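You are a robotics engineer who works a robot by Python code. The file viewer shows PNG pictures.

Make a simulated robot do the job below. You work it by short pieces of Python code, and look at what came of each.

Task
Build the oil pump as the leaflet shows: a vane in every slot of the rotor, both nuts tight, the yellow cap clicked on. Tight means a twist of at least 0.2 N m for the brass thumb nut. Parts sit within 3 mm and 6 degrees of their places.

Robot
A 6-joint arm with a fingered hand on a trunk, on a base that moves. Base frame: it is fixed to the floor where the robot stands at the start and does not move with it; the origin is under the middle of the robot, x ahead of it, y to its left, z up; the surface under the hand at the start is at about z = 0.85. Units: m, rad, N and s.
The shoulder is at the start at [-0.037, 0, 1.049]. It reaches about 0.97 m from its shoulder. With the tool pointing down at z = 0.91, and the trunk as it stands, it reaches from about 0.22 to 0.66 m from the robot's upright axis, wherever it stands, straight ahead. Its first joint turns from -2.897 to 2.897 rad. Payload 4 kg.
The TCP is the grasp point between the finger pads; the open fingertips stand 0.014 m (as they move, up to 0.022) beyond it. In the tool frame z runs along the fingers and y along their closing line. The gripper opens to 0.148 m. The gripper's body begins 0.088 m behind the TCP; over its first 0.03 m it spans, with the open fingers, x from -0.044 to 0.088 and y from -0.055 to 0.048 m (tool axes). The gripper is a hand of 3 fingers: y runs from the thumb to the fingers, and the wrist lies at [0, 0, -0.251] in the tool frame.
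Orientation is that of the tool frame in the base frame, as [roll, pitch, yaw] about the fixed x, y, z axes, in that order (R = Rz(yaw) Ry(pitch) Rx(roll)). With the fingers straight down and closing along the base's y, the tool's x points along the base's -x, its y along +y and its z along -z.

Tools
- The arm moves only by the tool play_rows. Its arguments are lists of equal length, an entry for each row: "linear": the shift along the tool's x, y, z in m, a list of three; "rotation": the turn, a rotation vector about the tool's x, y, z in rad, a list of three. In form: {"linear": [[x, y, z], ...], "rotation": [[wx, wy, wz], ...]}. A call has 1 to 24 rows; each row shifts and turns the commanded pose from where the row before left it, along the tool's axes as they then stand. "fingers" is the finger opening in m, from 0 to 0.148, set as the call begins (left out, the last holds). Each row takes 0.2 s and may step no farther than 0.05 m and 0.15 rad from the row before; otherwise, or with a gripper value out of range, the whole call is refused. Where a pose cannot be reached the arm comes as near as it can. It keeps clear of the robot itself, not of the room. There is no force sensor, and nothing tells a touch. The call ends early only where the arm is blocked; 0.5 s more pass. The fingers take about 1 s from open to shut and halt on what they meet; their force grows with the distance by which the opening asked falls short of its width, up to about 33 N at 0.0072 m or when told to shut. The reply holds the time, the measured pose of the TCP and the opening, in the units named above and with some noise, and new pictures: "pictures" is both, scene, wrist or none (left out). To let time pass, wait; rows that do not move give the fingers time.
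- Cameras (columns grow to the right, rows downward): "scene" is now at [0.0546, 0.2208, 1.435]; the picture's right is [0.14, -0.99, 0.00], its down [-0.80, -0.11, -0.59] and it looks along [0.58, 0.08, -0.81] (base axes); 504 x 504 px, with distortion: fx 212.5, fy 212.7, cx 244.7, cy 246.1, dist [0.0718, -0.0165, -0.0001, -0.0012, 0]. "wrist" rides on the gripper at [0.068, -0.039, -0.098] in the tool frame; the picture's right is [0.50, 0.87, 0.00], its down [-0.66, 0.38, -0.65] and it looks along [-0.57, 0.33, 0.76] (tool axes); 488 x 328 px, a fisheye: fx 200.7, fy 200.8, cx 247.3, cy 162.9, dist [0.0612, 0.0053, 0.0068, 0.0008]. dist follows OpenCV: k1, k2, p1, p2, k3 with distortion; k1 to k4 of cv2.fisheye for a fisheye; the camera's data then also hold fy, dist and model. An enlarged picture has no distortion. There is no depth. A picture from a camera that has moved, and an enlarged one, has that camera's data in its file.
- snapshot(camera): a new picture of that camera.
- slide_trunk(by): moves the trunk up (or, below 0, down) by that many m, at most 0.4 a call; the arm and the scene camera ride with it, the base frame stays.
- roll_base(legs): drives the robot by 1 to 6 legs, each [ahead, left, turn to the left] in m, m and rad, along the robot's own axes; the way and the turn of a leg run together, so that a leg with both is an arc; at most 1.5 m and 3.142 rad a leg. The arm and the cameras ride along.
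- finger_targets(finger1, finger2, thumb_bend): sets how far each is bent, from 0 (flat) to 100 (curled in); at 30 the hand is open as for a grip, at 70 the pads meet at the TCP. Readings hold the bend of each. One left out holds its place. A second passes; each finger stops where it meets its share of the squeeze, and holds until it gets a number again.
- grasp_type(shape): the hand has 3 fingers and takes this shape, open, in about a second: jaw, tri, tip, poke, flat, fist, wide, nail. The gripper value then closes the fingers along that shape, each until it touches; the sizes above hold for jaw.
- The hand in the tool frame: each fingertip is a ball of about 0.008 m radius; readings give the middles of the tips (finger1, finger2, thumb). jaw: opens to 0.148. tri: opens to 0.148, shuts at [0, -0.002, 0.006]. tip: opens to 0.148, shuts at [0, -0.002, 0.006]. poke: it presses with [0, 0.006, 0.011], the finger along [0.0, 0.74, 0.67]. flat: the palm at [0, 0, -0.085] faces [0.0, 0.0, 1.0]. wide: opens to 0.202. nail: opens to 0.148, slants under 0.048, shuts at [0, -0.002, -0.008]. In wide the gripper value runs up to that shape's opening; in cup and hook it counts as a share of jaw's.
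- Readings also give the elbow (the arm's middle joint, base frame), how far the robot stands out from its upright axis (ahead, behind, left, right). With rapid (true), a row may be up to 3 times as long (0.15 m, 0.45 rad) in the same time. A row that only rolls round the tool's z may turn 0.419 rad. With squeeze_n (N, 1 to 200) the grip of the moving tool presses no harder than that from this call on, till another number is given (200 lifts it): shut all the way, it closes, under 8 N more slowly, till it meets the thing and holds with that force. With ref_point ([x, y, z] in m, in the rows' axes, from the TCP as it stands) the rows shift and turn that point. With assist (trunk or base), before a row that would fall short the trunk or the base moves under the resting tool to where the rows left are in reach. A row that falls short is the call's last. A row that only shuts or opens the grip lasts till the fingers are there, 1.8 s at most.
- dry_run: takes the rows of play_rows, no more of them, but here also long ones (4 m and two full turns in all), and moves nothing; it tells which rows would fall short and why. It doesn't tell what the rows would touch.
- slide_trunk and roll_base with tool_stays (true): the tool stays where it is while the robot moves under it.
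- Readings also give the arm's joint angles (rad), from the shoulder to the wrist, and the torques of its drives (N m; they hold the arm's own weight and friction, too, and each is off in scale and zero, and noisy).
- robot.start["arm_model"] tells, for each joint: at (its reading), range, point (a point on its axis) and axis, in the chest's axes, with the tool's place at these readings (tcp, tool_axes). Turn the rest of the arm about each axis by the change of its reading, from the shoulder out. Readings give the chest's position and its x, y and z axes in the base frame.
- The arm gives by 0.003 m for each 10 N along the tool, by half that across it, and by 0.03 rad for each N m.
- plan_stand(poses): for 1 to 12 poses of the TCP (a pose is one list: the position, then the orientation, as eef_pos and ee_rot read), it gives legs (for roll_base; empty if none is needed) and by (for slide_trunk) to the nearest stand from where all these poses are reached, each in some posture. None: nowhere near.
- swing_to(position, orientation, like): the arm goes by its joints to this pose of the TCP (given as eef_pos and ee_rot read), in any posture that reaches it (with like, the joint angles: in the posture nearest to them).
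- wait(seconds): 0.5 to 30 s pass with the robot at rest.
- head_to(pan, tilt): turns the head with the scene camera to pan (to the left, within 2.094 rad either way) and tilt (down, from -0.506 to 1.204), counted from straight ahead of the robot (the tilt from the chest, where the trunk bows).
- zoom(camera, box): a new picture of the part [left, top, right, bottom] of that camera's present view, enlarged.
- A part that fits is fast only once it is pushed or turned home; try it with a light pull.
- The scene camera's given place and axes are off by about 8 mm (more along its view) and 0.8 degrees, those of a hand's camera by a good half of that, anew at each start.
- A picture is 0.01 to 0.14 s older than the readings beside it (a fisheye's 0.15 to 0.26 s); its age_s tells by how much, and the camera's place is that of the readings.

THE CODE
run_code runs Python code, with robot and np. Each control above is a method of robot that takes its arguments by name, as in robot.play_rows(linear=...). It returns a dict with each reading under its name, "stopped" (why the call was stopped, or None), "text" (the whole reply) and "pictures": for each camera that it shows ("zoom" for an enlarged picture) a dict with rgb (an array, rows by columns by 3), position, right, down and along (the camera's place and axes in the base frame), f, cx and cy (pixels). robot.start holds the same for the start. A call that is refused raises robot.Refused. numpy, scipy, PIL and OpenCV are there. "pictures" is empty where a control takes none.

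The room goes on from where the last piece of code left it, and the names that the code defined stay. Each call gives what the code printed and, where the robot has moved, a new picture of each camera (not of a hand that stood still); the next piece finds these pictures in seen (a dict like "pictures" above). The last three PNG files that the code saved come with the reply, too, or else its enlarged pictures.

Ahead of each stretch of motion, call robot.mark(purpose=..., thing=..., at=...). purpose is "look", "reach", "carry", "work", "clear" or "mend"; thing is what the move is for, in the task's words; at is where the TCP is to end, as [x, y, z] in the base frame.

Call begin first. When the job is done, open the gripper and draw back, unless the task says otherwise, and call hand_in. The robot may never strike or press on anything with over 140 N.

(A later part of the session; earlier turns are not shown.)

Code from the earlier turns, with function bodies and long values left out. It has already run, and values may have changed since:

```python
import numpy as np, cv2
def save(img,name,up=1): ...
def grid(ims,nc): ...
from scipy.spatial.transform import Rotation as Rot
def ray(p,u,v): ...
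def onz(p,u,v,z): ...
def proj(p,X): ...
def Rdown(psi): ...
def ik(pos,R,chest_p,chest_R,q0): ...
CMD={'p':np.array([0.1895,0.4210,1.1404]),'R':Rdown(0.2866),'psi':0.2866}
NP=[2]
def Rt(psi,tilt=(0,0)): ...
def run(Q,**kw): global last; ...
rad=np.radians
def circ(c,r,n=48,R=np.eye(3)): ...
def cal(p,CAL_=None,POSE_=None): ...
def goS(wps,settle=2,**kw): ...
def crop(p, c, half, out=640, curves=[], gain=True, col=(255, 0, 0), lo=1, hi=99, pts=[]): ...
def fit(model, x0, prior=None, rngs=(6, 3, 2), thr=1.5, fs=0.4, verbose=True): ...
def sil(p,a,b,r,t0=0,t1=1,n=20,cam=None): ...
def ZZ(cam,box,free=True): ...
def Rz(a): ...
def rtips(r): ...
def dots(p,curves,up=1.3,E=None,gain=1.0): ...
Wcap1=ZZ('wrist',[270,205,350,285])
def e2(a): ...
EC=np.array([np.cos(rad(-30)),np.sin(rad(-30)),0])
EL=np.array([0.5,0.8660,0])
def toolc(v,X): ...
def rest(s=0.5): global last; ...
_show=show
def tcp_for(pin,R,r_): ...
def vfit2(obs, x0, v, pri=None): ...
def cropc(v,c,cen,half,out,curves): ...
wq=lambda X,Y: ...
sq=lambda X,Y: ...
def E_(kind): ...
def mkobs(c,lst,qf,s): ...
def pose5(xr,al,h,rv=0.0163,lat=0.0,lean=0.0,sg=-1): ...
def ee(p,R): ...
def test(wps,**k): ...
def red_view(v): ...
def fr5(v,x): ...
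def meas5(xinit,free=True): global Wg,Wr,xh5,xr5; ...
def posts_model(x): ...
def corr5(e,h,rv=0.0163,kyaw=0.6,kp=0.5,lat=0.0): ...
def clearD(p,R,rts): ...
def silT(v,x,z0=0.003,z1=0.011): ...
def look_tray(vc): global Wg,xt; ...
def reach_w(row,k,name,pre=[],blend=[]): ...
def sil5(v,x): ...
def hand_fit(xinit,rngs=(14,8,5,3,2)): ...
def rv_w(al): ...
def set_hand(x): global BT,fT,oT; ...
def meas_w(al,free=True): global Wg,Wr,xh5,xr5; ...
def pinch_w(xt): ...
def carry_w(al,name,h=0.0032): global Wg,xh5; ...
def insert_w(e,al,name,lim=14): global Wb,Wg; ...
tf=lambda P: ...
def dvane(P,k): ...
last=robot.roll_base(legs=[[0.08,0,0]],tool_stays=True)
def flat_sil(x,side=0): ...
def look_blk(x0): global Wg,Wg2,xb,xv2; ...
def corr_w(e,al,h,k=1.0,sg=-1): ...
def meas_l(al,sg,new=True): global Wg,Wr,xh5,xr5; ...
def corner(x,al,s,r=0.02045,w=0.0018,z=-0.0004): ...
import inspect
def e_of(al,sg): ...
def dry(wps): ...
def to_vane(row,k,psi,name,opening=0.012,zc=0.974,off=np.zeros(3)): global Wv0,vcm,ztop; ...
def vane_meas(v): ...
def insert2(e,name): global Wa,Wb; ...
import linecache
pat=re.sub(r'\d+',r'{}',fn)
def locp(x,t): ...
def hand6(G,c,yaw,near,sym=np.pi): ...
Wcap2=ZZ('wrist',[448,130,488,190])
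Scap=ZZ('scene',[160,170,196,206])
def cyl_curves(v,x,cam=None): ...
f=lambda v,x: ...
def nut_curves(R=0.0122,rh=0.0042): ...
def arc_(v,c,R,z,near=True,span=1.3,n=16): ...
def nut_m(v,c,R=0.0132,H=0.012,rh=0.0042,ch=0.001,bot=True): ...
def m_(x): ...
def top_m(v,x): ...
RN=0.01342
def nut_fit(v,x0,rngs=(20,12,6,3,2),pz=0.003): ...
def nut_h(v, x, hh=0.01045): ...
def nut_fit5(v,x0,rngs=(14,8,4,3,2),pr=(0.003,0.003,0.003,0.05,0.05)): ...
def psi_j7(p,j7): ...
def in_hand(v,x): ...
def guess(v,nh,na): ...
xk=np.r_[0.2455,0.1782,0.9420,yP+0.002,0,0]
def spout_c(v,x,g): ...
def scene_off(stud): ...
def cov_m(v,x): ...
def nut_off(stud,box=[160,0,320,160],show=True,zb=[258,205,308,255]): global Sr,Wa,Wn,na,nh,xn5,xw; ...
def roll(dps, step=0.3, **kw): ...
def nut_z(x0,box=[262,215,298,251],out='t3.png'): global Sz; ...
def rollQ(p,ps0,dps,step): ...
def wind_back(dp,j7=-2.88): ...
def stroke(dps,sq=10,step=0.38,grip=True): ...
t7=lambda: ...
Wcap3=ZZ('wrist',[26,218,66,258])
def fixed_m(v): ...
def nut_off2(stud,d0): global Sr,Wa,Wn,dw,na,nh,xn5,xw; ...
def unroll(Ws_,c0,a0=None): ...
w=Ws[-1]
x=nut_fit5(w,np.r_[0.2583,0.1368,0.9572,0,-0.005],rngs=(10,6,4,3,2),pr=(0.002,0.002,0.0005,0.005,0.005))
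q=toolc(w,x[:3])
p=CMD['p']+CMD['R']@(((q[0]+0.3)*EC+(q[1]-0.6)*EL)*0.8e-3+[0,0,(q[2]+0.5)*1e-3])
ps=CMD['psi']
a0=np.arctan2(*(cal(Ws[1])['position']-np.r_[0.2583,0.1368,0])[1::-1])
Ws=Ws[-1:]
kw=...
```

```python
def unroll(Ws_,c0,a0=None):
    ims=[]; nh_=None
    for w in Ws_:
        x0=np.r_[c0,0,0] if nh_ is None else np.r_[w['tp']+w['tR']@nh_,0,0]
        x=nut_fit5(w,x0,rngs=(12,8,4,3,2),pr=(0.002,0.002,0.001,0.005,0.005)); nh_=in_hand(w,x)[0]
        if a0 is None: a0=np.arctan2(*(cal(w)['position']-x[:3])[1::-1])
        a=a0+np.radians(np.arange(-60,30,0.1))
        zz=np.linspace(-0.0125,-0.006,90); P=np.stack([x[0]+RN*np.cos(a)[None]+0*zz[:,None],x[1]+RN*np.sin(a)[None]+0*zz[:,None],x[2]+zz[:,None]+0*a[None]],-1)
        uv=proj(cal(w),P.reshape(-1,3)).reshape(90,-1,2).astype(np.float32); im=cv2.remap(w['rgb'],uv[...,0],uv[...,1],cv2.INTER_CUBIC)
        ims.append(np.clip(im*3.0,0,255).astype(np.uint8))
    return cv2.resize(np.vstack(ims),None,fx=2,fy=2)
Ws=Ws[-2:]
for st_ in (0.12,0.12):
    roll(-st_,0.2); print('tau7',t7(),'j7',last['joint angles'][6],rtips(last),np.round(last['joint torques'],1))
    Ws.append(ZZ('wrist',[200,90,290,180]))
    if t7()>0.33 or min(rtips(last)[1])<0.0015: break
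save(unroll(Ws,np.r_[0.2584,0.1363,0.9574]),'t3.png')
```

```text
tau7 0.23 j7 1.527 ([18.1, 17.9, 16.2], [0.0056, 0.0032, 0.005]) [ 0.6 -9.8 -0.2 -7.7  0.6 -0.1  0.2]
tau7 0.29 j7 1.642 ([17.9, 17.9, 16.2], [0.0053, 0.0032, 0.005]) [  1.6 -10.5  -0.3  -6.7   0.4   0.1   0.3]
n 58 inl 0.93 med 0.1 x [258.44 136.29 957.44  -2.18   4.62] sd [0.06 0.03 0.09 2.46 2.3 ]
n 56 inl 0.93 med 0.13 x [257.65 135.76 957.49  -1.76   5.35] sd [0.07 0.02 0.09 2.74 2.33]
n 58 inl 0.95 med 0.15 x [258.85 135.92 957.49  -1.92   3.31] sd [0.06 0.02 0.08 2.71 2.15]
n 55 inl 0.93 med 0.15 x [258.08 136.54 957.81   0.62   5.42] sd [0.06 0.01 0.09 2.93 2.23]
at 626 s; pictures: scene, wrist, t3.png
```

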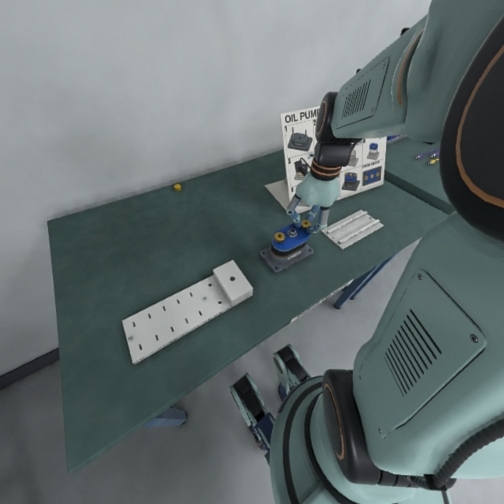

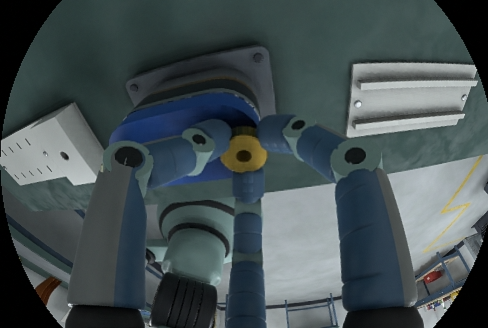

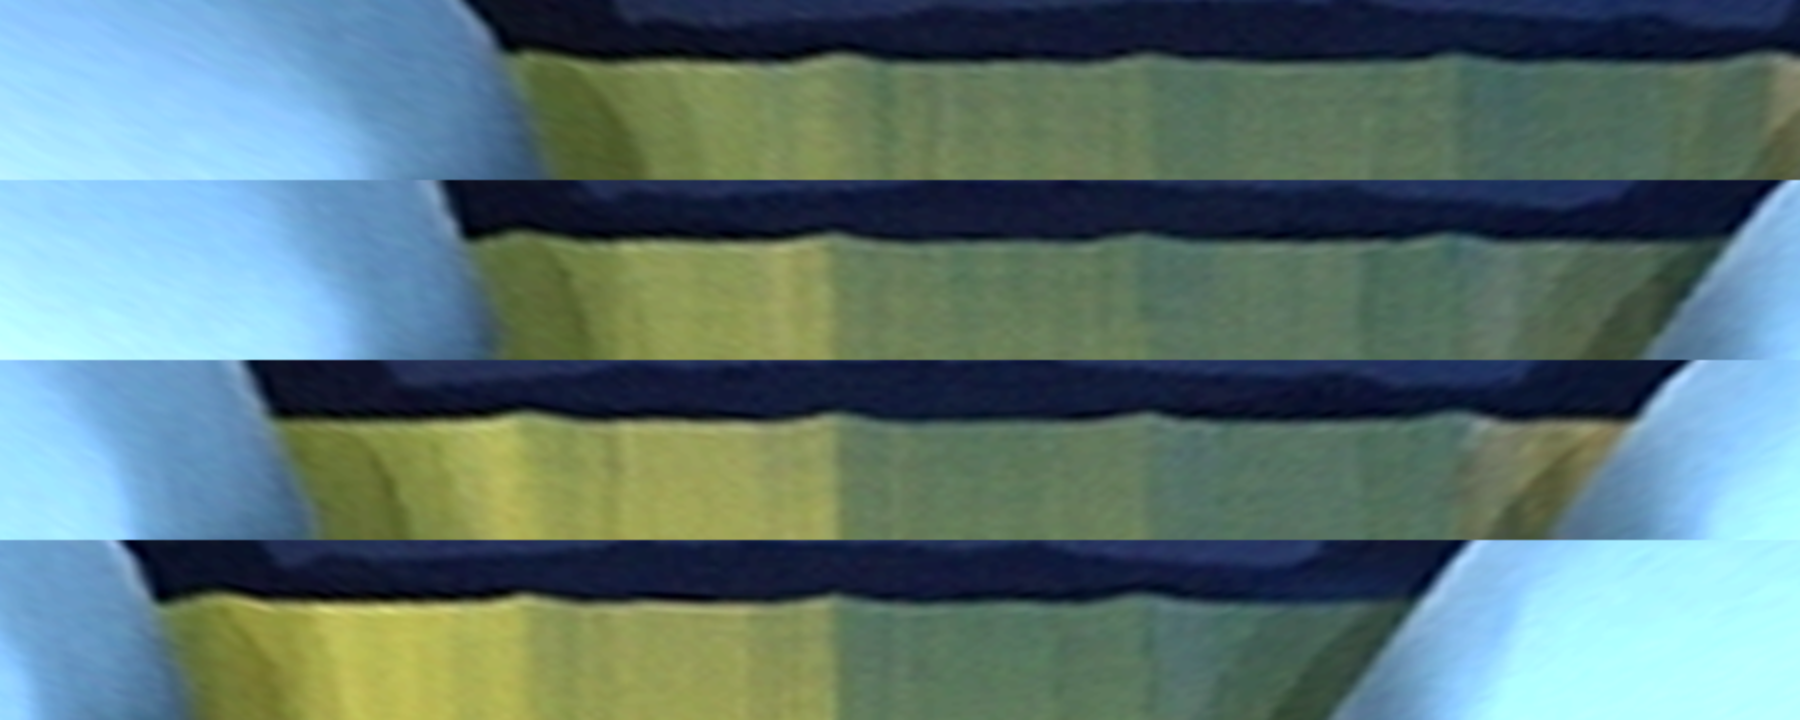

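```python
robot.mark(purpose='clear',thing='second brass thumb nut',at=[CMD['p'][0],CMD['p'][1],0.99])
p=CMD['p'].copy(); run(np.array([np.r_[p+[0,0,z],CMD['psi'],0,0] for z in (0.0,0.0003,0.0008)]),fingers=0.035,squeeze_n=33); rest(0.5); print(rtips(last))
save(unroll([Ws[-1],ZZ('wrist',[200,90,290,180])],np.r_[0.2581,0.1365,0.9578]),'t3.png')
print(last['stands out'],last['robot x, y, heading'],last['trunk travel left (down, up)'])
S0_=robot.snapshot(camera='scene')['pictures']['scene']; 
for nm,v in (('Wcap1',Wcap1),('Wcap2',Wcap2),('Wcap3',Wcap3),('Scap',Scap)):
    rgb=v['rgb'].astype(float); m=(rgb[...,0]+rgb[...,1])/2-rgb[...,2]>45; ys,xs_=np.where(m); print(nm,xs_.mean().round(1),ys.mean().round(1),onz(cal(v),xs_.mean(),ys.mean(),0.8573))
Se=ZZ('scene',[50,230,400,504]); save(Se['rgb'],'t4.png')
```

```text
([25.3, 25.2, 25.0], [0.0064, 0.0059, 0.0065])
n 55 inl 0.93 med 0.15 x [258.08 136.54 957.81   0.62   5.45] sd [0.06 0.01 0.09 2.93 2.23]
n 53 inl 0.98 med 0.15 x [257.47 135.98 958.33  -1.81   7.56] sd [0.07 0.01 0.1  3.03 2.18]
[0.423, 0.317, 0.357, 0.26] [-0.1002, 0.2315, 0.287] [-0.122, 0.195]
Wcap1 208.9 208.9 [0.6388 0.4637 0.8573]
Wcap2 416.2 236.8 [0.6391 0.468  0.8573]
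Wcap3 268.3 227.3 [0.6337 0.4682 0.8573]
Scap 246.6 244.0 [0.6384 0.467  0.8573]
at 628 s; pictures: scene, wrist, t3.png, t4.png
```

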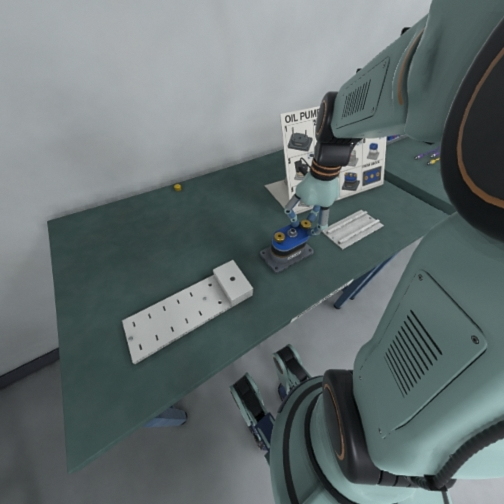

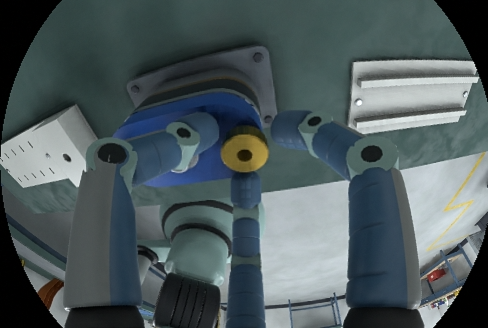

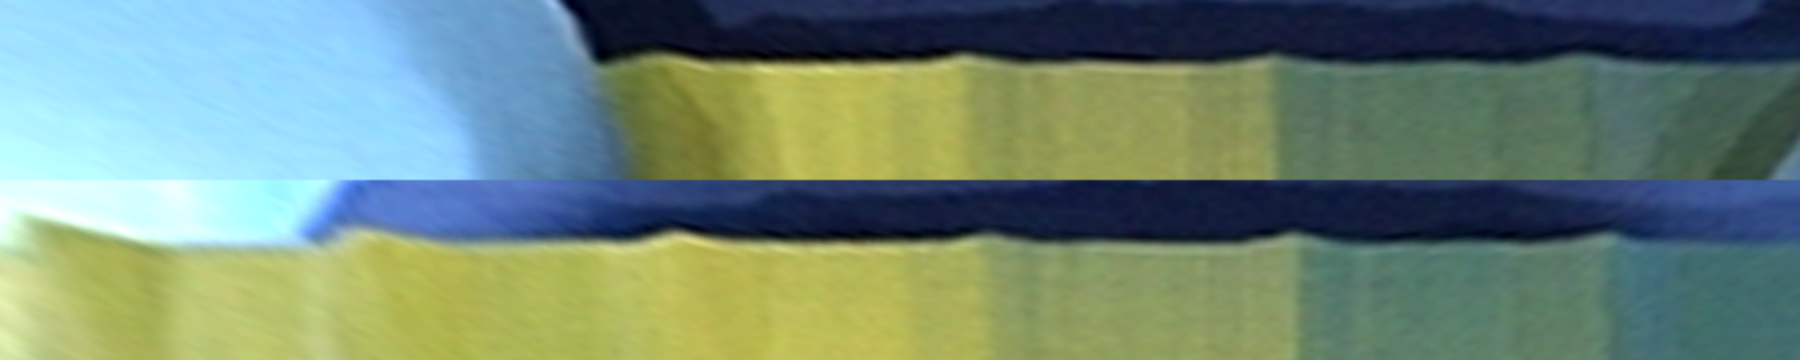

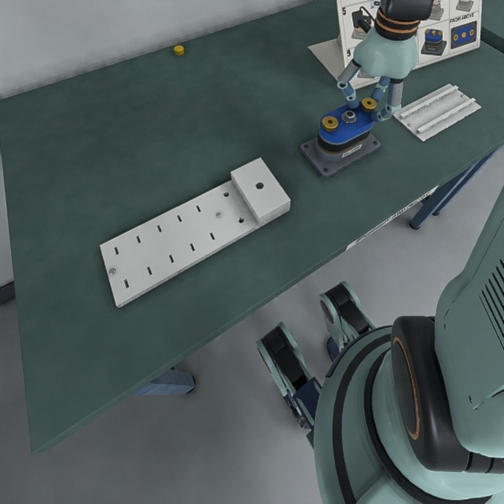

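```python
c=cal(Se); B0=np.array(last['robot x, y, heading']); rb=lambda P:(Rz(-B0[2])@(np.array(P)-np.r_[B0[:2],0])).round(3)
for nm,px,z in (('near1',(30,452),0.85),('near2',(503,143),0.85),('far1',(0,98),0.85),('far2',(320,2),0.85),('legL foot',(190,382),0.0),('legR foot',(415,225),0),('legR2',(436,212),0),('wheelL',(272,330),0.08),('wheelR',(338,285),0.08)):
    P=onz(c,*px,z); print(nm,P.round(3),rb(P))
cap=np.array([0.6378,0.4672,0.8642]); print('cap',rb(cap),'spout',rb(np.r_[xk[:2],0.953]))
eul=lambda R:Rot.from_matrix(R).as_euler('xyz').tolist()
for ps in (rad(-13),rad(-60)):
    poses=[list(cap+[0,0,0.002])+eul(Rdown(ps)),list(cap+[0,0,0.12])+eul(Rdown(ps)),[xk[0],xk[1],0.955]+eul(Rdown(ps)),[xk[0],xk[1],1.0]+eul(Rdown(ps))]
    r=robot.plan_stand(poses=poses); print(r['text'][:400])
r=dry([(np.r_[CMD['p'][:2],1.0],CMD['psi']),(np.r_[cap[:2],0.98],rad(-40)),(cap+[0,0,0.002],rad(-40))])
Sw=ZZ('scene',[130,120,250,240]); save(Sw['rgb'],'t4.png')
```

```text
near1 [-0.07   0.685  0.85 ] [0.157 0.427 0.85 ]
near2 [ 0.175 -0.154  0.85 ] [ 0.155 -0.448  0.85 ]
far1 [0.566 0.867 0.85 ] [0.819 0.421 0.85 ]
far2 [0.795 0.025 0.85 ] [ 0.8   -0.452  0.85 ]
legL foot [0.005 0.666 0.   ] [0.224 0.387 0.   ]
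legR foot [ 0.313 -0.366  0.   ] [ 0.227 -0.689  0.   ]
legR2 [ 0.345 -0.494  0.   ] [ 0.221 -0.822  0.   ]
wheelL [0.071 0.363 0.08 ] [0.202 0.078 0.08 ]
wheelR [0.15  0.086 0.08 ] [ 0.198 -0.21   0.08 ]
cap [0.775 0.017 0.864] spout [ 0.316 -0.149  0.953]
legs: None
by: None
legs: None
by: None
would fall short: row 2, 3 (row 2: the arm is stretched; short by 0.151 m and 0.855 rad; no clear posture reaches the last pose from here; it does with the base 0.2 m ahead and 0.0 to the left; with assist the robot looks for a place from which the rows are in reach)
fingertips at the last pose, as now bent (base frame): [[0.631, 0.487, 0.859], [0.665, 0.459, 0.859], [0.624, 0.445, 0.859]]
at 628 s; pictures: scene, wrist, t4.png
```

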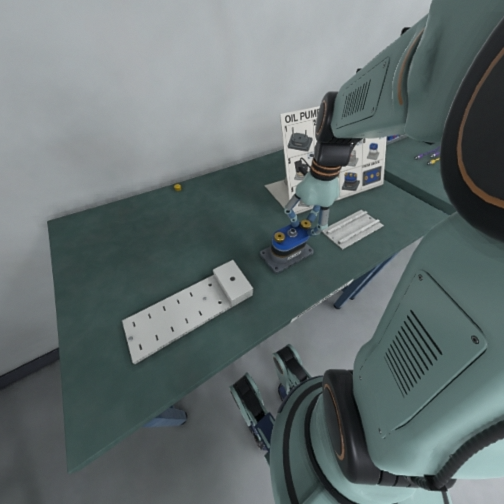

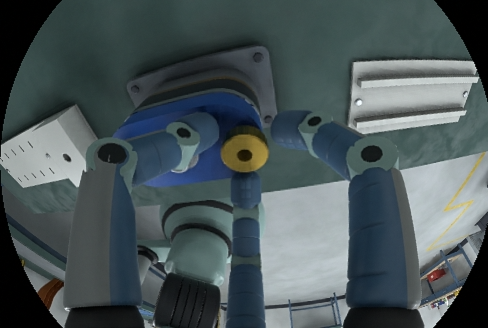

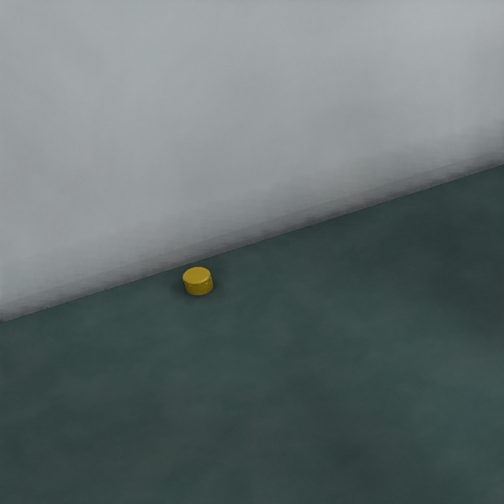

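```python
Sk_=ZZ('scene',[0,320,90,410]); Wbod=ZZ('wrist',[130,170,290,328])
f=lambda v:cv2.resize(v['rgb'],(900,900),interpolation=cv2.INTER_CUBIC)
save(np.hstack([f(Sk_),f(Wbod)]),'t3.png')
print(robot.start['arm_model']); print(last['chest position'],last['chest axes'],last['elbow'])
print(robot.start['text'][:1500])
```

```text
{'at': [-0.32498, -0.17994, 0.0, 1.77919, -0.05847, 1.37183, -1.23936], 'range': [[-2.86234, 2.86234], [-1.46608, 2.05949], [0.0, 0.0], [0.03491, 2.56563], [-2.86234, 2.86234], [-2.00713, 2.00713], [-3.00197, 3.00197]], 'point': [[0.03, 0.0, -0.1675], [0.03, 0.0, 0.0], [0.011, -0.0064, 0.1105], [0.002, -0.0094, 0.3752], [0.1077, 0.0262, 0.41], [0.3304, 0.1012, 0.4033], [0.3429, 0.1012, 0.3345]], 'axis': [[0.0, 0.0, -1.0], [-0.3192, 0.9477, 0.0], [0.0, 0.0, 0.0], [-0.3192, 0.9477, 0.0], [0.9473, 0.3191, -0.0285], [-0.3202, 0.9455, -0.0583], [0.1791, 0.0, -0.9838]], 'slides': [False, False, False, False, False, False, False], 'tcp': [0.3753, 0.1012, 0.1567], 'tool_axes': [[-0.9838, -0.0001, -0.1791], [-0.0001, 1.0, 0.0], [0.1791, 0.0, -0.9838]]}
[-0.1616, 0.2122, 0.9794] [[0.9385, 0.2763, -0.2068], [-0.2824, 0.9593, 0.0], [0.1984, 0.0584, 0.9784]] [-0.048, 0.24, 1.3366]
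clock: 0.0
eef_pos: [0.3316, 0.1005, 1.1406]
ee_rot: [3.141, 0.0, -3.14]
opening: 0.148
shape: jaw
bend: [30.0, 30.0, 30.0]
fingertips: [[0.0709, 0.0405, 0.0059], [-0.0702, 0.0409, 0.006], [-0.0003, -0.0824, 0.0064]]
joint angles: [-0.325, -0.18, 0.0, 1.778, -0.058, 1.372, -1.239]
joint torques: [-0.18, -8.48, -0.17, -7.51, 0.07, 0.04, 0.02]
elbow: [0.0005, -0.0098, 1.4221]
trunk travel left (down, up): [-0.2, 0.117]
robot x, y, heading: [-0.0036, -0.0004, 0.005]
stands out: [0.413, 0.309, 0.336, 0.26]
chest position: [-0.0661, -0.0002, 1.0544]
chest axes: [[0.9839, 0.0, -0.1789], [0.0, 1.0, 0.0], [0.1789, 0.0, 0.9839]]
head pan, tilt: [0.136, 0.944]
at 628 s; pictures: t3.png
```

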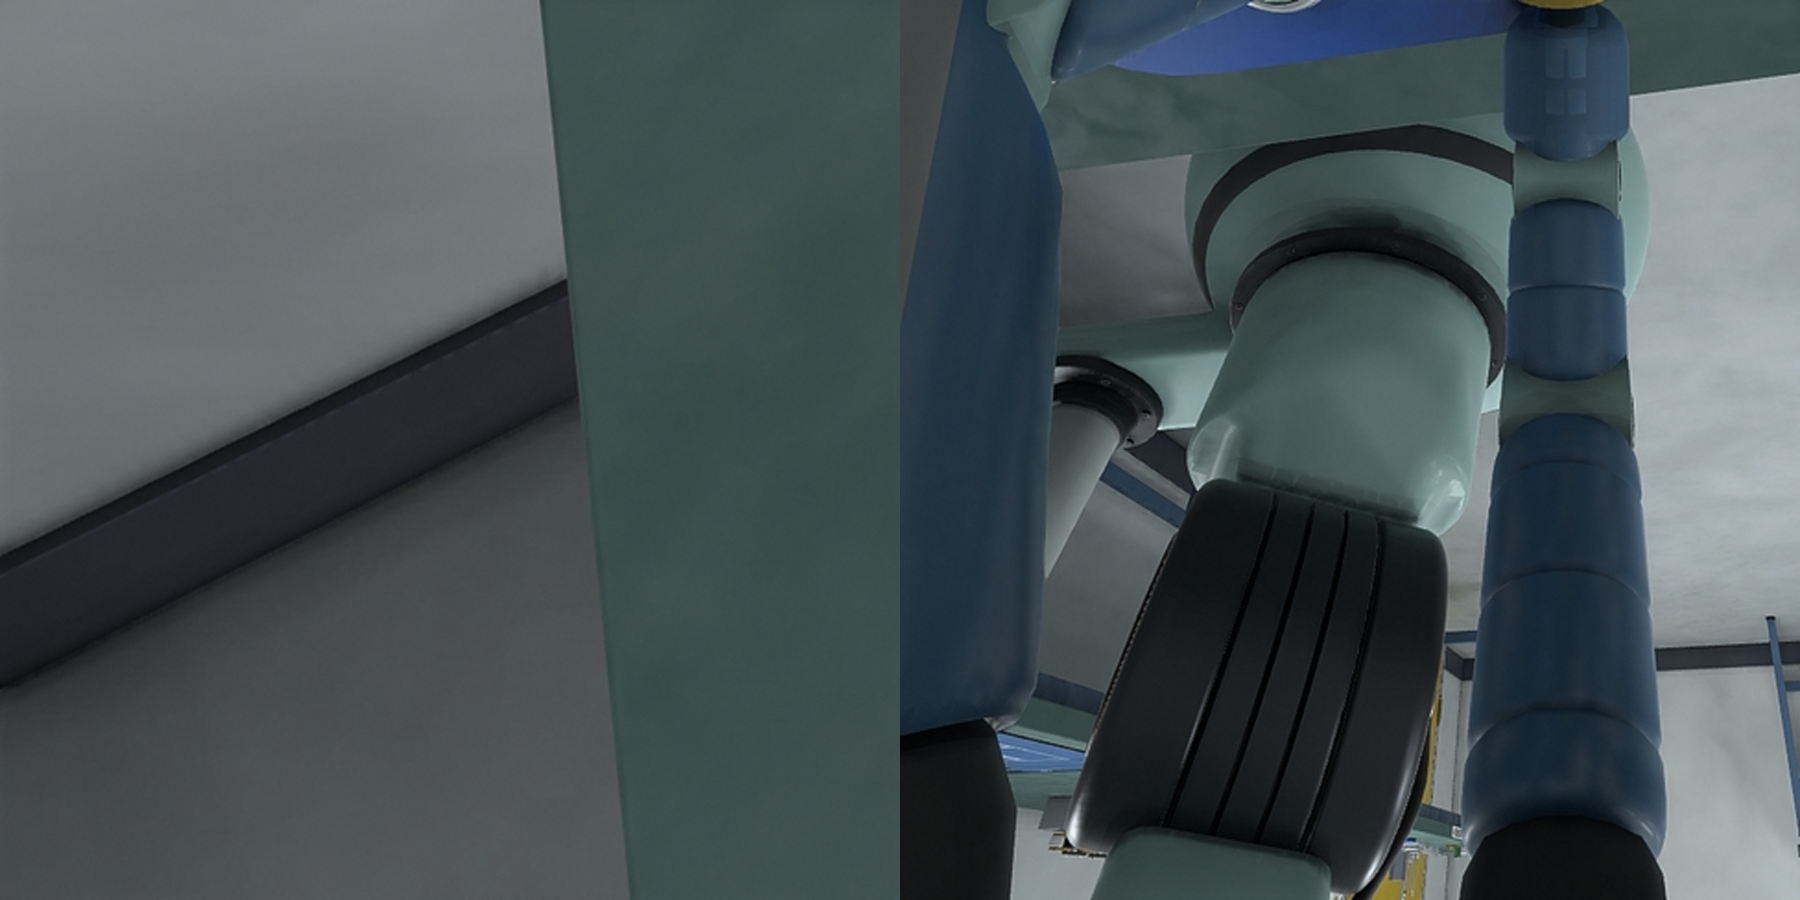

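```python
c=cal(Sk_); k=504/900
for px in ((2,687),(300,543),(578,402)): print('skirting foot',rb(onz(c,px[0]*k,px[1]*k,0.0)))
c=cal(Wbod); k=488/900
# turret ring (dark) and big ring: rays and the chest axis
cp=np.array(last['chest position']); cR=np.array(last['chest axes']).T; j1p=cp+cR@np.array([0.03,0,-0.1675]); ax1=cR[:,2]; print('j1 point',rb(j1p))
def near_axis(px):
    o,d=ray(c,px[0]*k,px[1]*k); n=np.cross(d,ax1); n/=np.linalg.norm(n); t=np.linalg.lstsq(np.c_[d,-ax1],j1p-o,rcond=None)[0]; return round(abs((o-j1p)@n),3),round(t[1],3),rb(o+t[0]*d)
for nm,px in (('small ring L',(332,320)),('small ring R',(607,355)),('big L',(286,210)),('big R',(750,200)),('turret L',(290,455)),('turret R',(568,490))): print(nm,near_axis(px))
for px in ((165,168),(800,84)): print('edge',rb(onz(c,px[0]*k,px[1]*k,0.85)))
def reach(fwd,lean,dzt=0.0,z=0.866,psi=rad(-13)):
    R=Rot.from_rotvec(-lean*e2(B0[2]+np.pi/2)).as_matrix()@Rdown(psi)
    q,e_=ik(np.r_[cap[:2],z],R,cp+fwd*e2(B0[2])+[0,0,dzt],cR,np.array([0,0.8,0,0.6,0,1.3,-1.0])); return q.round(2),round(e_,4)
for fwd in (0.04,0.07,0.10,0.13):
    for lean in (0,8,15,25): print(fwd,lean,reach(fwd,rad(lean)),reach(fwd,rad(lean),0.10)[1])
```

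```text
skirting foot [0.818 1.124 0.   ]
skirting foot [0.815 0.994 0.   ]
skirting foot [0.816 0.864 0.   ]
j1 point [-0.07  -0.001  0.809]
small ring L (np.float64(0.076), np.float64(0.026), array([-0.019,  0.06 ,  0.825]))
small ring R (np.float64(0.083), np.float64(0.011), array([-0.091, -0.081,  0.825]))
big L (np.float64(0.128), np.float64(-0.02), array([0.013, 0.091, 0.771]))
big R (np.float64(0.172), np.float64(-0.091), array([-0.102, -0.173,  0.723]))
turret L (np.float64(0.068), np.float64(0.098), array([-0.01 ,  0.054,  0.897]))
turret R (np.float64(0.071), np.float64(0.089), array([-0.073, -0.068,  0.901]))
edge [0.156 0.038 0.85 ]
edge [ 0.157 -0.212  0.85 ]
0.04 0 (array([-0.03,  1.07,  0.  ,  0.21, -0.01,  1.55, -1.03]), np.float64(0.0455)) 0.0361
0.04 8 (array([-0.03,  1.07,  0.  ,  0.21, -0.01,  1.47, -1.03]), np.float64(0.0187)) 0.0093
0.04 15 (array([-0.03,  0.95,  0.  ,  0.47, -0.01,  1.25, -1.03]), np.float64(0.0)) 0.0
0.04 25 (array([-0.03,  0.73,  0.  ,  0.95, -0.02,  0.82, -1.02]), np.float64(0.0)) 0.0
0.07 0 (array([-0.03,  1.07,  0.  ,  0.21, -0.01,  1.61, -1.03]), np.float64(0.0228)) 0.0131
0.07 8 (array([-0.03,  0.95,  0.  ,  0.45, -0.01,  1.4 , -1.03]), np.float64(0.0)) 0.0
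0.07 15 (array([-0.03,  0.76,  0.  ,  0.84, -0.02,  1.07, -1.02]), np.float64(0.0)) 0.0
0.07 25 (array([-0.03,  0.62,  0.  ,  1.15, -0.03,  0.72, -1.01]), np.float64(0.0)) 0.0
0.1 0 (array([-0.03,  1.06,  0.  ,  0.21, -0.01,  1.66, -1.03]), np.float64(0.0001)) 0.0
0.1 8 (array([-0.03,  0.76,  0.  ,  0.83, -0.01,  1.2 , -1.03]), np.float64(0.0)) 0.0
0.1 15 (array([-0.03,  0.65,  0.  ,  1.07, -0.02,  0.96, -1.02]), np.float64(0.0)) 0.0
0.1 25 (array([-0.03,  0.54,  0.  ,  1.32, -0.03,  0.64, -1.  ]), np.float64(0.0)) 0.0
0.13 0 (array([-0.03,  0.78,  0.  ,  0.78, -0.01,  1.37, -1.03]), np.float64(0.0)) 0.0
0.13 8 (array([-0.03,  0.64,  0.  ,  1.06, -0.01,  1.1 , -1.02]), np.float64(0.0)) 0.0
0.13 15 (array([-0.03,  0.55,  0.  ,  1.24, -0.02,  0.88, -1.02]), np.float64(0.0)) 0.0
0.13 25 (array([-0.03,  0.46,  0.  ,  1.47, -0.04,  0.58, -1.  ]), np.float64(0.0)) 0.0
at 628 s; pictures: none, as the robot has not moved
```

```python
Sb_=ZZ('scene',[240,280,464,504]); Wbod2=ZZ('wrist',[150,175,270,265])
ring=lambda r,h:circ(j1p+ax1*h,r,60,cR)
im1=dots(Sb_,[ring(0.15,-0.06),ring(0.08,0.015)],1.8); im2=dots(Wbod2,[ring(0.15,-0.06),ring(0.08,0.015)],1.86)
save(grid([im1,im2],2),'t3.png')
for lean in (0,8):
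    R=Rot.from_rotvec(-rad(lean)*e2(B0[2]+np.pi/2)).as_matrix()@Rdown(rad(-73.6))
    r=robot.plan_stand(poses=[list(cap+[0,0,0.002])+eul(R)]); print(lean,r['text'][:300])
```

```text
0 legs: [[0.15, 0.0, 0.0]]
by: 0.0
8 legs: [[0.15, 0.0, 0.0]]
by: 0.0
at 628 s; pictures: scene, wrist, t3.png
```

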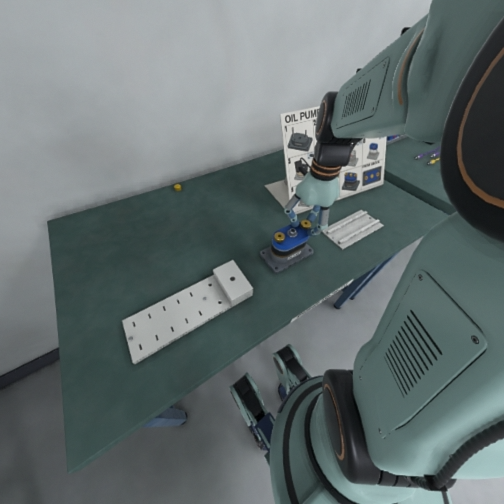

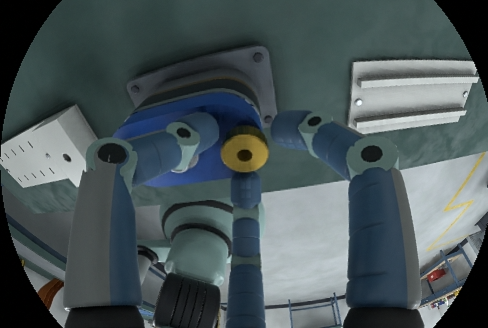

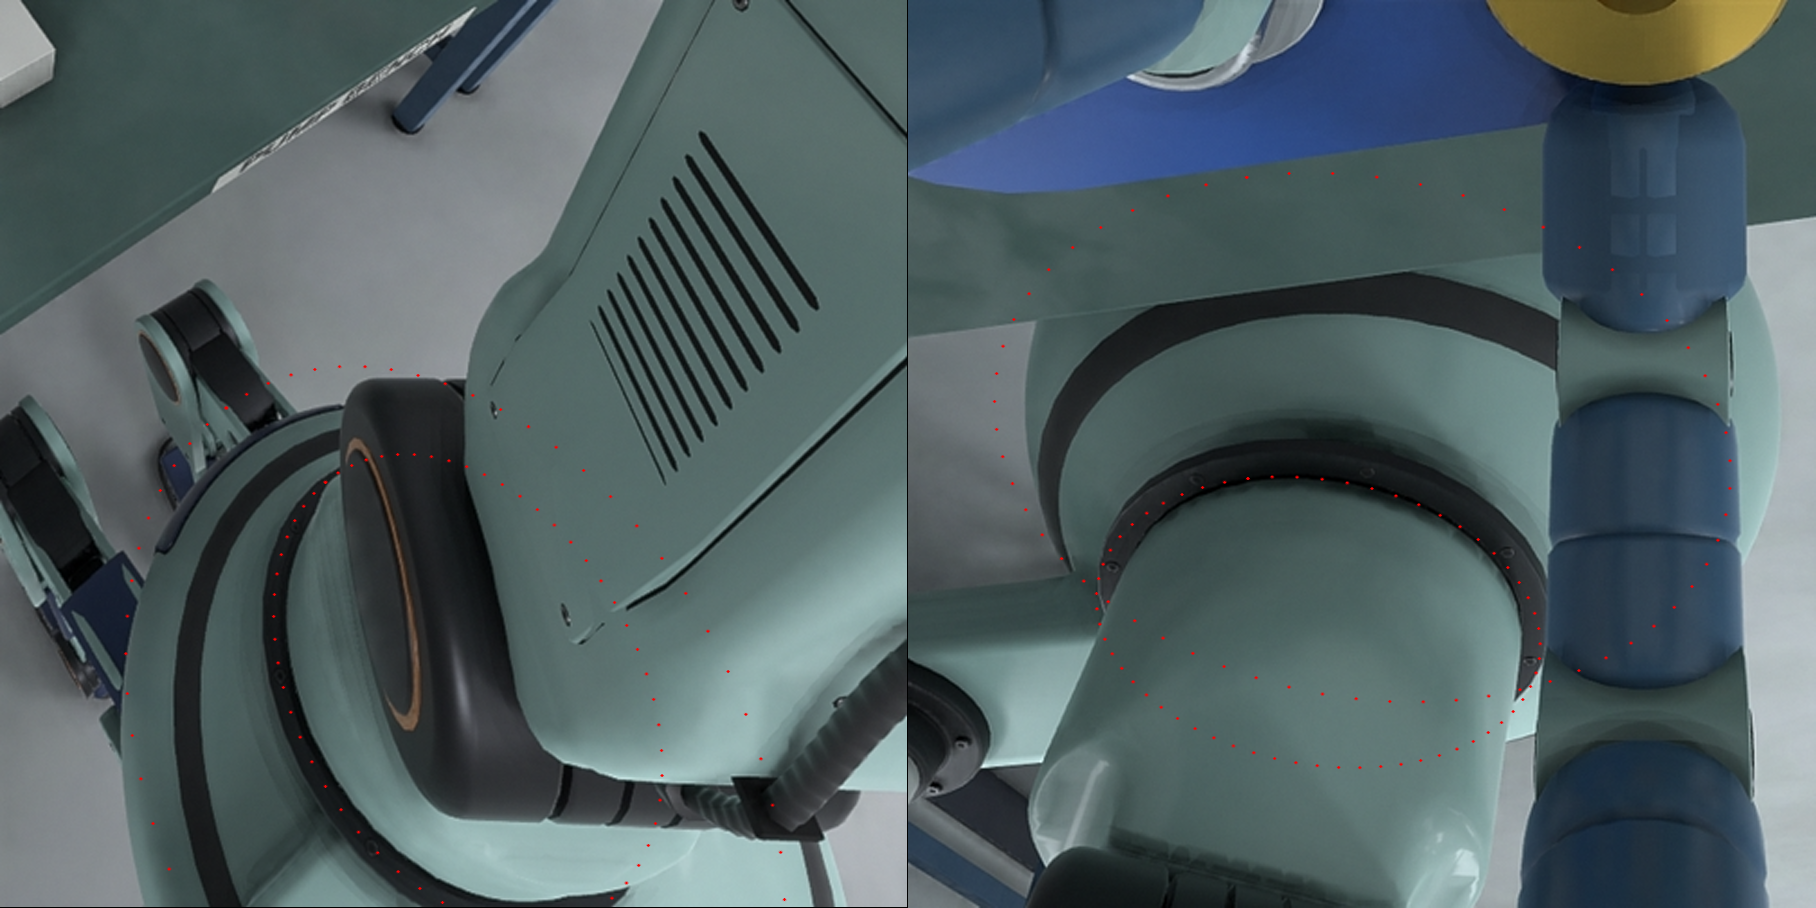

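```python
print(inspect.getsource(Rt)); 
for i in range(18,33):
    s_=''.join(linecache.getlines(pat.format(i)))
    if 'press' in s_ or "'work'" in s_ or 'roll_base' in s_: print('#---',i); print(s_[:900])
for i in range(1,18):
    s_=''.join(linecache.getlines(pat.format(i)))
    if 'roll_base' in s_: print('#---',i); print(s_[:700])
hd=B0[2]; psK=hd-np.pi/2
TL=lambda deg:(-rad(deg)*e2(hd+np.pi/2))[:2]
print(Rt(psK,TL(7))[:,2])
pre=np.r_[cap[:2]-(0.10+0.012)*e2(hd)[:2],0.925]
p0=CMD['p'].copy()
r=dry([(np.r_[p0[:2],1.0],CMD['psi']),(np.r_[pre[:2],0.99],psK,TL(10)),(pre,psK,TL(9))])
for z,l,back in ((0.925,9,0.012),(0.89,7,0.002),(0.866,7,0)):
    print(ik(np.r_[cap[:2]-back*e2(hd)[:2],z],Rt(psK,TL(l)),cp+0.10*e2(hd),cR,np.array([0,0.8,0,0.6,0,1.3,0.0])))
```

```text
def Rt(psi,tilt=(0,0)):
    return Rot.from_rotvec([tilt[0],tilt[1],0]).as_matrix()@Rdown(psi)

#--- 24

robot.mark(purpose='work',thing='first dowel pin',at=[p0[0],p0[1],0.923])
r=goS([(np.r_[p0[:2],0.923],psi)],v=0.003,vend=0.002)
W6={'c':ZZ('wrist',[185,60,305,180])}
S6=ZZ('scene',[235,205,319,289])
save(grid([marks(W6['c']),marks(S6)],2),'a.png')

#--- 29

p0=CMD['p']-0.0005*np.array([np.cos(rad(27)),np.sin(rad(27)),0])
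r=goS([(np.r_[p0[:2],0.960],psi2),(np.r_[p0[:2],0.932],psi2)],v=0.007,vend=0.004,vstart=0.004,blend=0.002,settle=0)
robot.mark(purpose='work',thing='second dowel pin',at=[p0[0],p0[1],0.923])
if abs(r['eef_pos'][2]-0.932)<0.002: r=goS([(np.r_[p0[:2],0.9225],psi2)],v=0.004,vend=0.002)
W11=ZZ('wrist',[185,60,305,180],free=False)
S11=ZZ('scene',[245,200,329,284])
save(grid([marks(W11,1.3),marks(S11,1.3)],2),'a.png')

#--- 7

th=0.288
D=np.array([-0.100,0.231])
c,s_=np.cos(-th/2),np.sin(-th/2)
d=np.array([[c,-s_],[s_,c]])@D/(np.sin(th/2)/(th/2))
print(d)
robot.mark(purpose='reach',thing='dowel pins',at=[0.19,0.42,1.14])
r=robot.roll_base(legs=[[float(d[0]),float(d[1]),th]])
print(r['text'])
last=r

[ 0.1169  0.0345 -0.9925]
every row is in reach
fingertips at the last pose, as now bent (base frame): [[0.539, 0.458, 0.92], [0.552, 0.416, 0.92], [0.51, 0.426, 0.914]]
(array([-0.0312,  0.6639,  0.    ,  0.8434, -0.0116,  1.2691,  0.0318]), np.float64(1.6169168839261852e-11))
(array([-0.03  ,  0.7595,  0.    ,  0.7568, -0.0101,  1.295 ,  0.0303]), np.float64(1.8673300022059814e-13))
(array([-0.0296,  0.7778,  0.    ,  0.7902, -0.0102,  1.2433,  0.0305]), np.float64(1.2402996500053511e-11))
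at 628 s; pictures: scene, wrist
```

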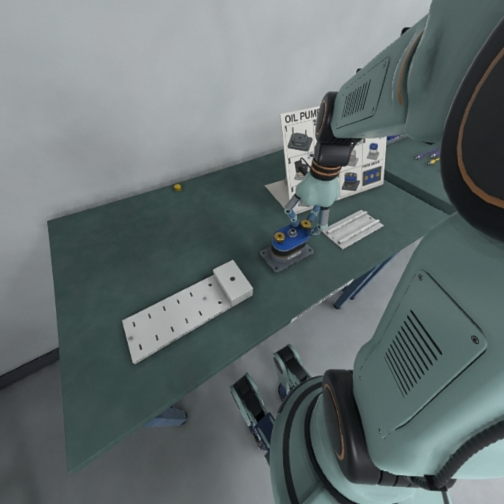

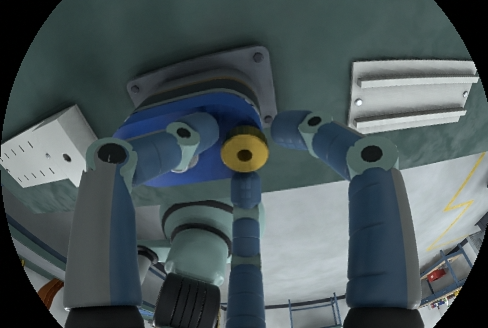

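```python
goS([(np.r_[p0[:2],0.980],CMD['psi'])],settle=0,vstart=0.006,vend=0.018,v=0.03)
robot.mark(purpose='reach',thing='yellow cap',at=[cap[0],cap[1],0.866])
pre=np.r_[cap[:2]-(0.10+0.022)*e2(hd)[:2],0.925]
r=goS([(np.r_[p0[:2],1.0],CMD['psi']),(np.r_[pre[:2]-0.02*e2(hd)[:2],0.985],psK,TL(10)),(pre,psK,TL(9))],blend=[0.018,0.05],vstart=0.018,settle=0,fingers=0.037,squeeze_n=33); rest(0.6); _show(last)
Wc0=ZZ('wrist',[244,0,488,244]); Sp=ZZ('scene',[262,210,322,270])
save(grid([dots(Wc0,[circ(cap,0.012,24)],1.8),dots(Sp,[],1.74,gain=1.2)],2),'t3.png')
```

```text
t 633.8 pos [523.  429.6 923.6] err [ 2.2 -3.1 -1.4] rerr [-7.  -4.7 -3.8] psi -73.6 open 0.0376 bend [60.0, 60.0, 60.0] q [-0.028, 0.621, 0.0, 0.923, -0.019, 1.229, 0.037] tau [0.09, -22.08, -0.33, -7.53, 0.12, -0.1, 0.02]
at 634 s; pictures: scene, wrist, t3.png
```

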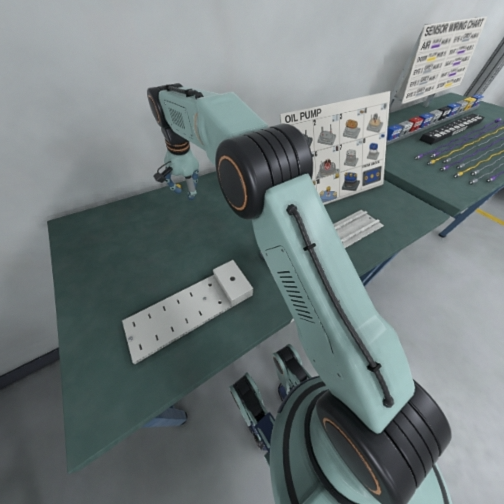

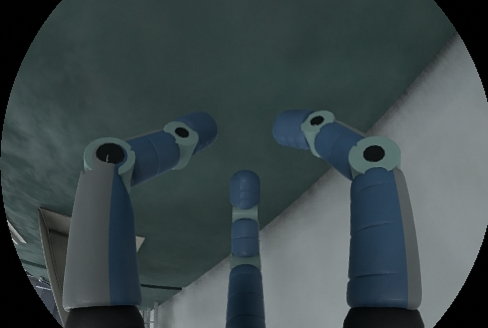

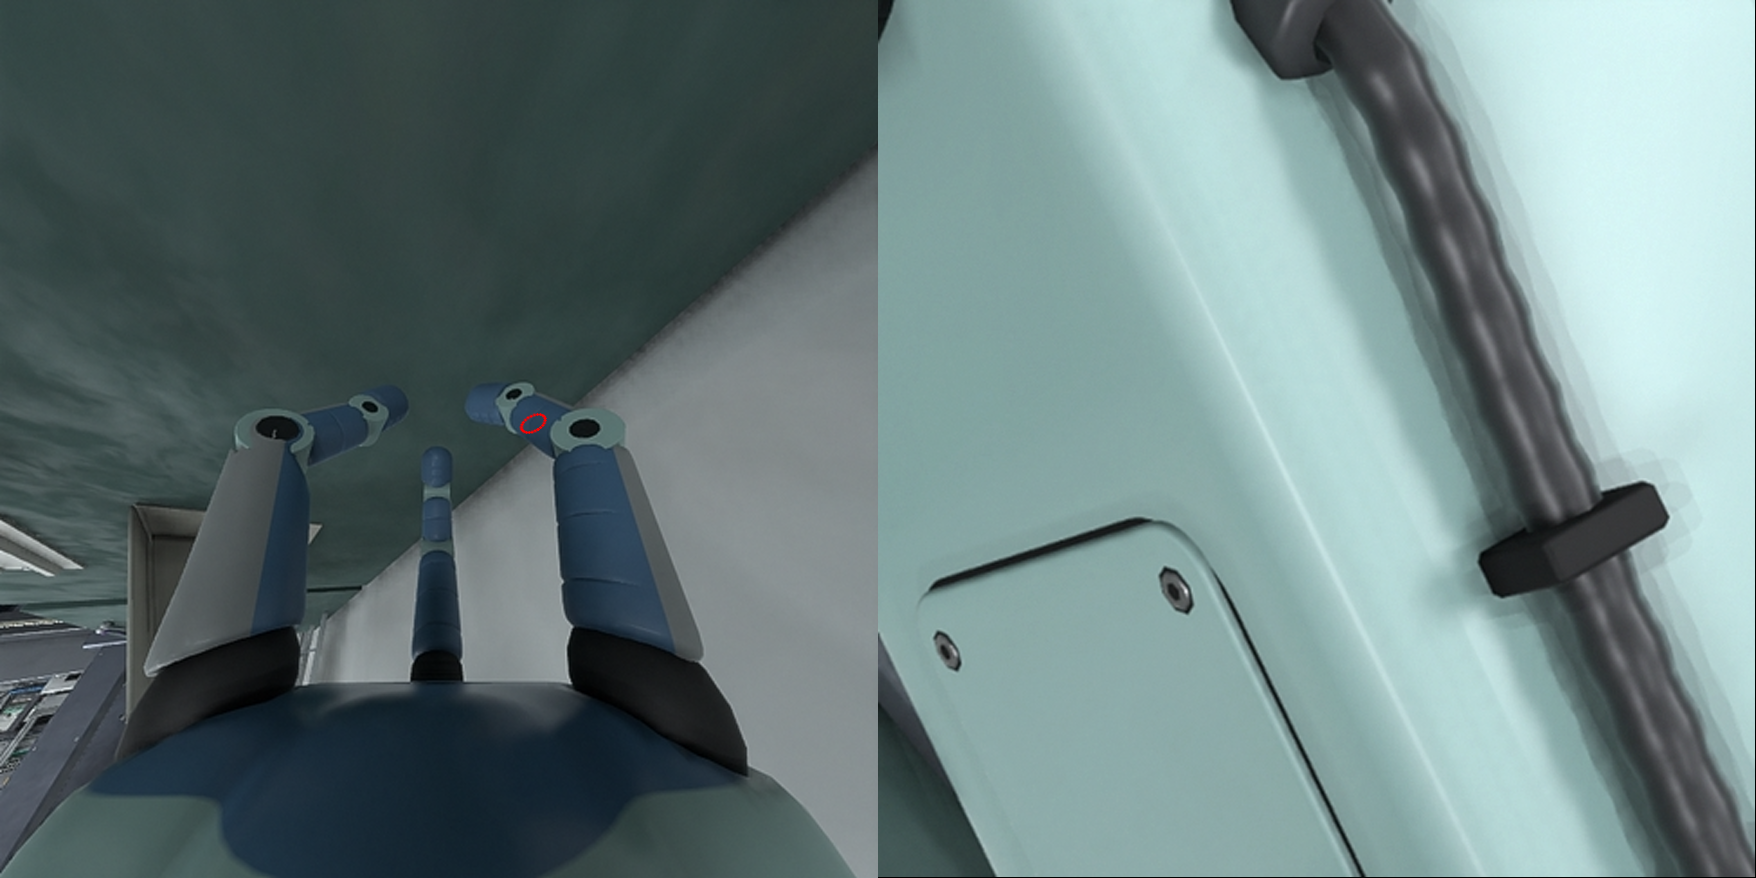

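```python
c=cal(Wc0)
for px in ((877,145),(620,365),(450,503)): print(rb(onz(c,px[0]/1.8,px[1]/1.8,0.8503)))
def base_move(legs):
    global last,hd
    b0=np.array(last['robot x, y, heading']); r=robot.roll_base(legs=legs); last=r; NP[0]+=1; b1=np.array(r['robot x, y, heading']); dh=b1[2]-b0[2]
    CMD['p']=Rz(dh)@(CMD['p']-np.r_[b0[:2],0])+np.r_[b1[:2],0]; CMD['psi']+=dh; CMD['tilt']=(Rz(dh)@np.r_[CMD['tilt'],0])[:2]; CMD['R']=Rt(CMD['psi'],CMD['tilt'])
    print(r['stopped'],b0,b1); _show(r); return r
r=base_move([[0.10,0,0]]); rest(0.5); _show(last)
Wc0=ZZ('wrist',[205,70,325,190])
save(dots(Wc0,[circ(cap,0.012,24)],1.8,gain=1.3),'t3.png')
```

```text
[0.816 0.236 0.85 ]
[0.815 0.097 0.85 ]
[ 0.797 -0.173  0.85 ]
None [-0.1002  0.2315  0.287 ] [-0.006   0.2554  0.289 ]
t 635.2 pos [619.  458.1 923.3] err [ 4.4  0.3 -1.7] rerr [-8.4  0.1 -5.8] psi -73.4 open 0.0376 bend [60.0, 60.0, 60.0] q [-0.028, 0.625, 0.0, 0.918, -0.019, 1.234, 0.035] tau [-0.11, -21.79, -0.21, -7.88, 0.08, -0.01, 0.03] 
t 635.7 pos [619.  458.2 923.7] err [ 4.4  0.4 -1.3] rerr [-7.8 -1.8 -5.8] psi -73.4 open 0.0376 bend [60.0, 60.0, 60.0] q [-0.028, 0.625, 0.0, 0.918, -0.019, 1.234, 0.037] tau [0.01, -21.96, -0.27, -7.58, 0.11, -0.08, 0.02]
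at 636 s; pictures: scene, wrist, t3.png
```

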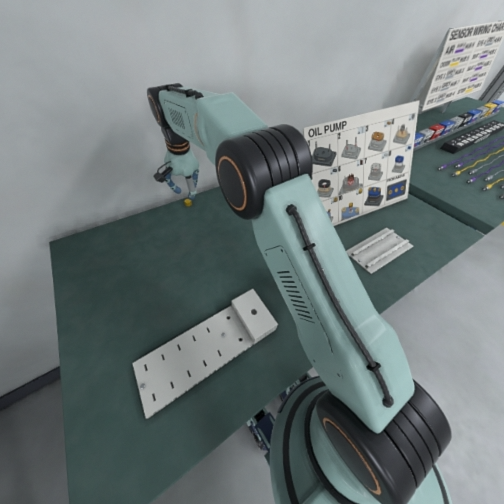

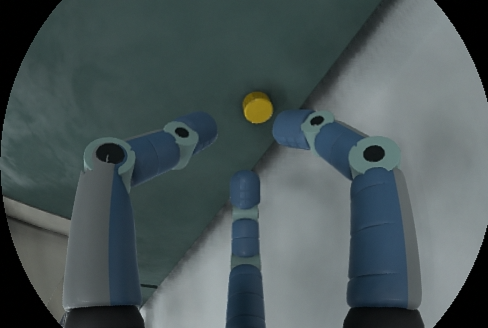

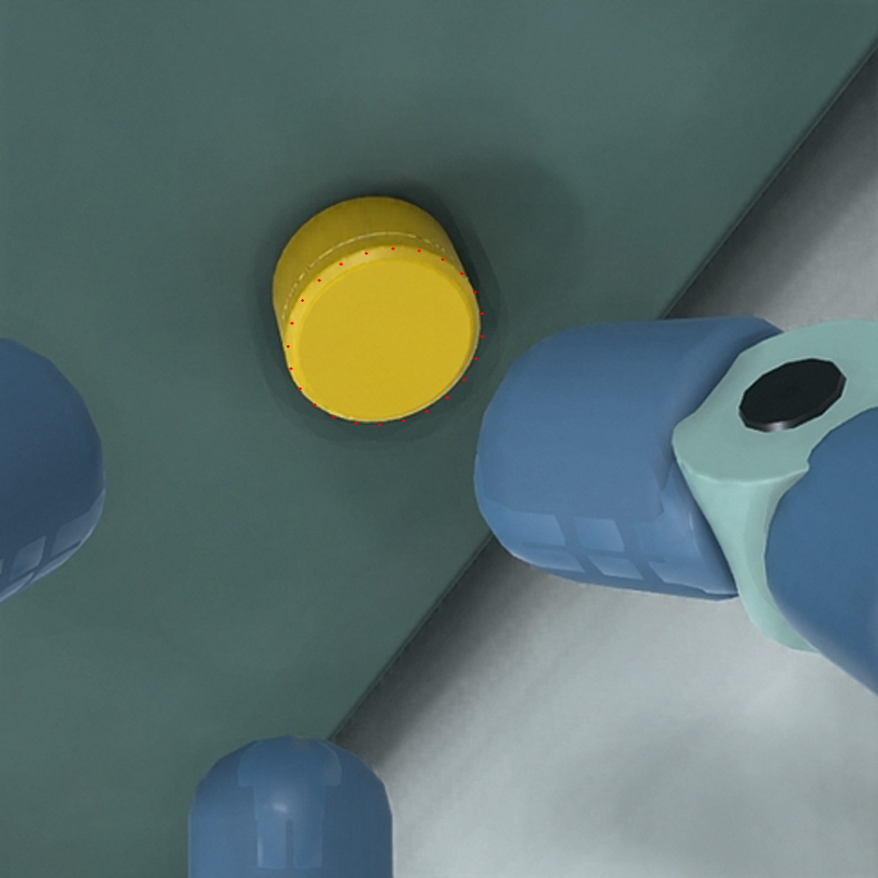

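```python
def cap_m(v,c,R=0.012,H=0.0139,rt=0.0107,tilt=(0,0)):
    Rm=Rot.from_rotvec([tilt[0],tilt[1],0]).as_matrix(); o=cal(v)['position']; a=np.arctan2(*(o-c)[1::-1])
    A=lambda R,z,t0,t1,n:c+np.stack([R*np.cos(a+np.linspace(rad(t0),rad(t1),n)),R*np.sin(a+np.linspace(rad(t0),rad(t1),n)),z+np.zeros(n)],1)@Rm.T
    return [A(rt,0,-70,70,12),A(R,-H,-65,65,14),A(R-0.0004,-0.0006,115,245,12)]+sil(v,c-Rm[:,2]*H,c,R,0.15,0.8,5)
x,E=fit(lambda x:[(Wc0,c_,0) for c_ in cap_m(Wc0,x[:3],x[3],x[4],x[5])],np.r_[cap,0.012,0.0139,0.0107],prior=[0.003,0.003,0.001,0.0003,0.001,0.001],rngs=(6,4,3,2),thr=1.5); xcap=x
c=cal(Wc0)
for px in ((877,45),(665,315),(490,538),(335,735)): print((onz(c,px[0]/1.8,px[1]/1.8,x[2]-x[4])-x[:3])@e2(hd))
print((Wc0['tp']-CMD['p'])*1e3)
save(crop(Wc0,x[:3]-[0,0,0.005],90,900,curves=cap_m(Wc0,x[:3],x[3],x[4],x[5]))[0],'t3.png')
```

```text
n 45 inl 0.87 med 0.12 x [637.9  466.92 864.25  12.1   13.69  10.69] sd [0.55 0.25 0.94 0.08 0.17 0.09]
0.03933397123011119
0.03966048248350328
0.04002286781270983
0.04036594816983638
[ 2.7419  0.7558 -0.7096]
at 636 s; pictures: t3.png
```

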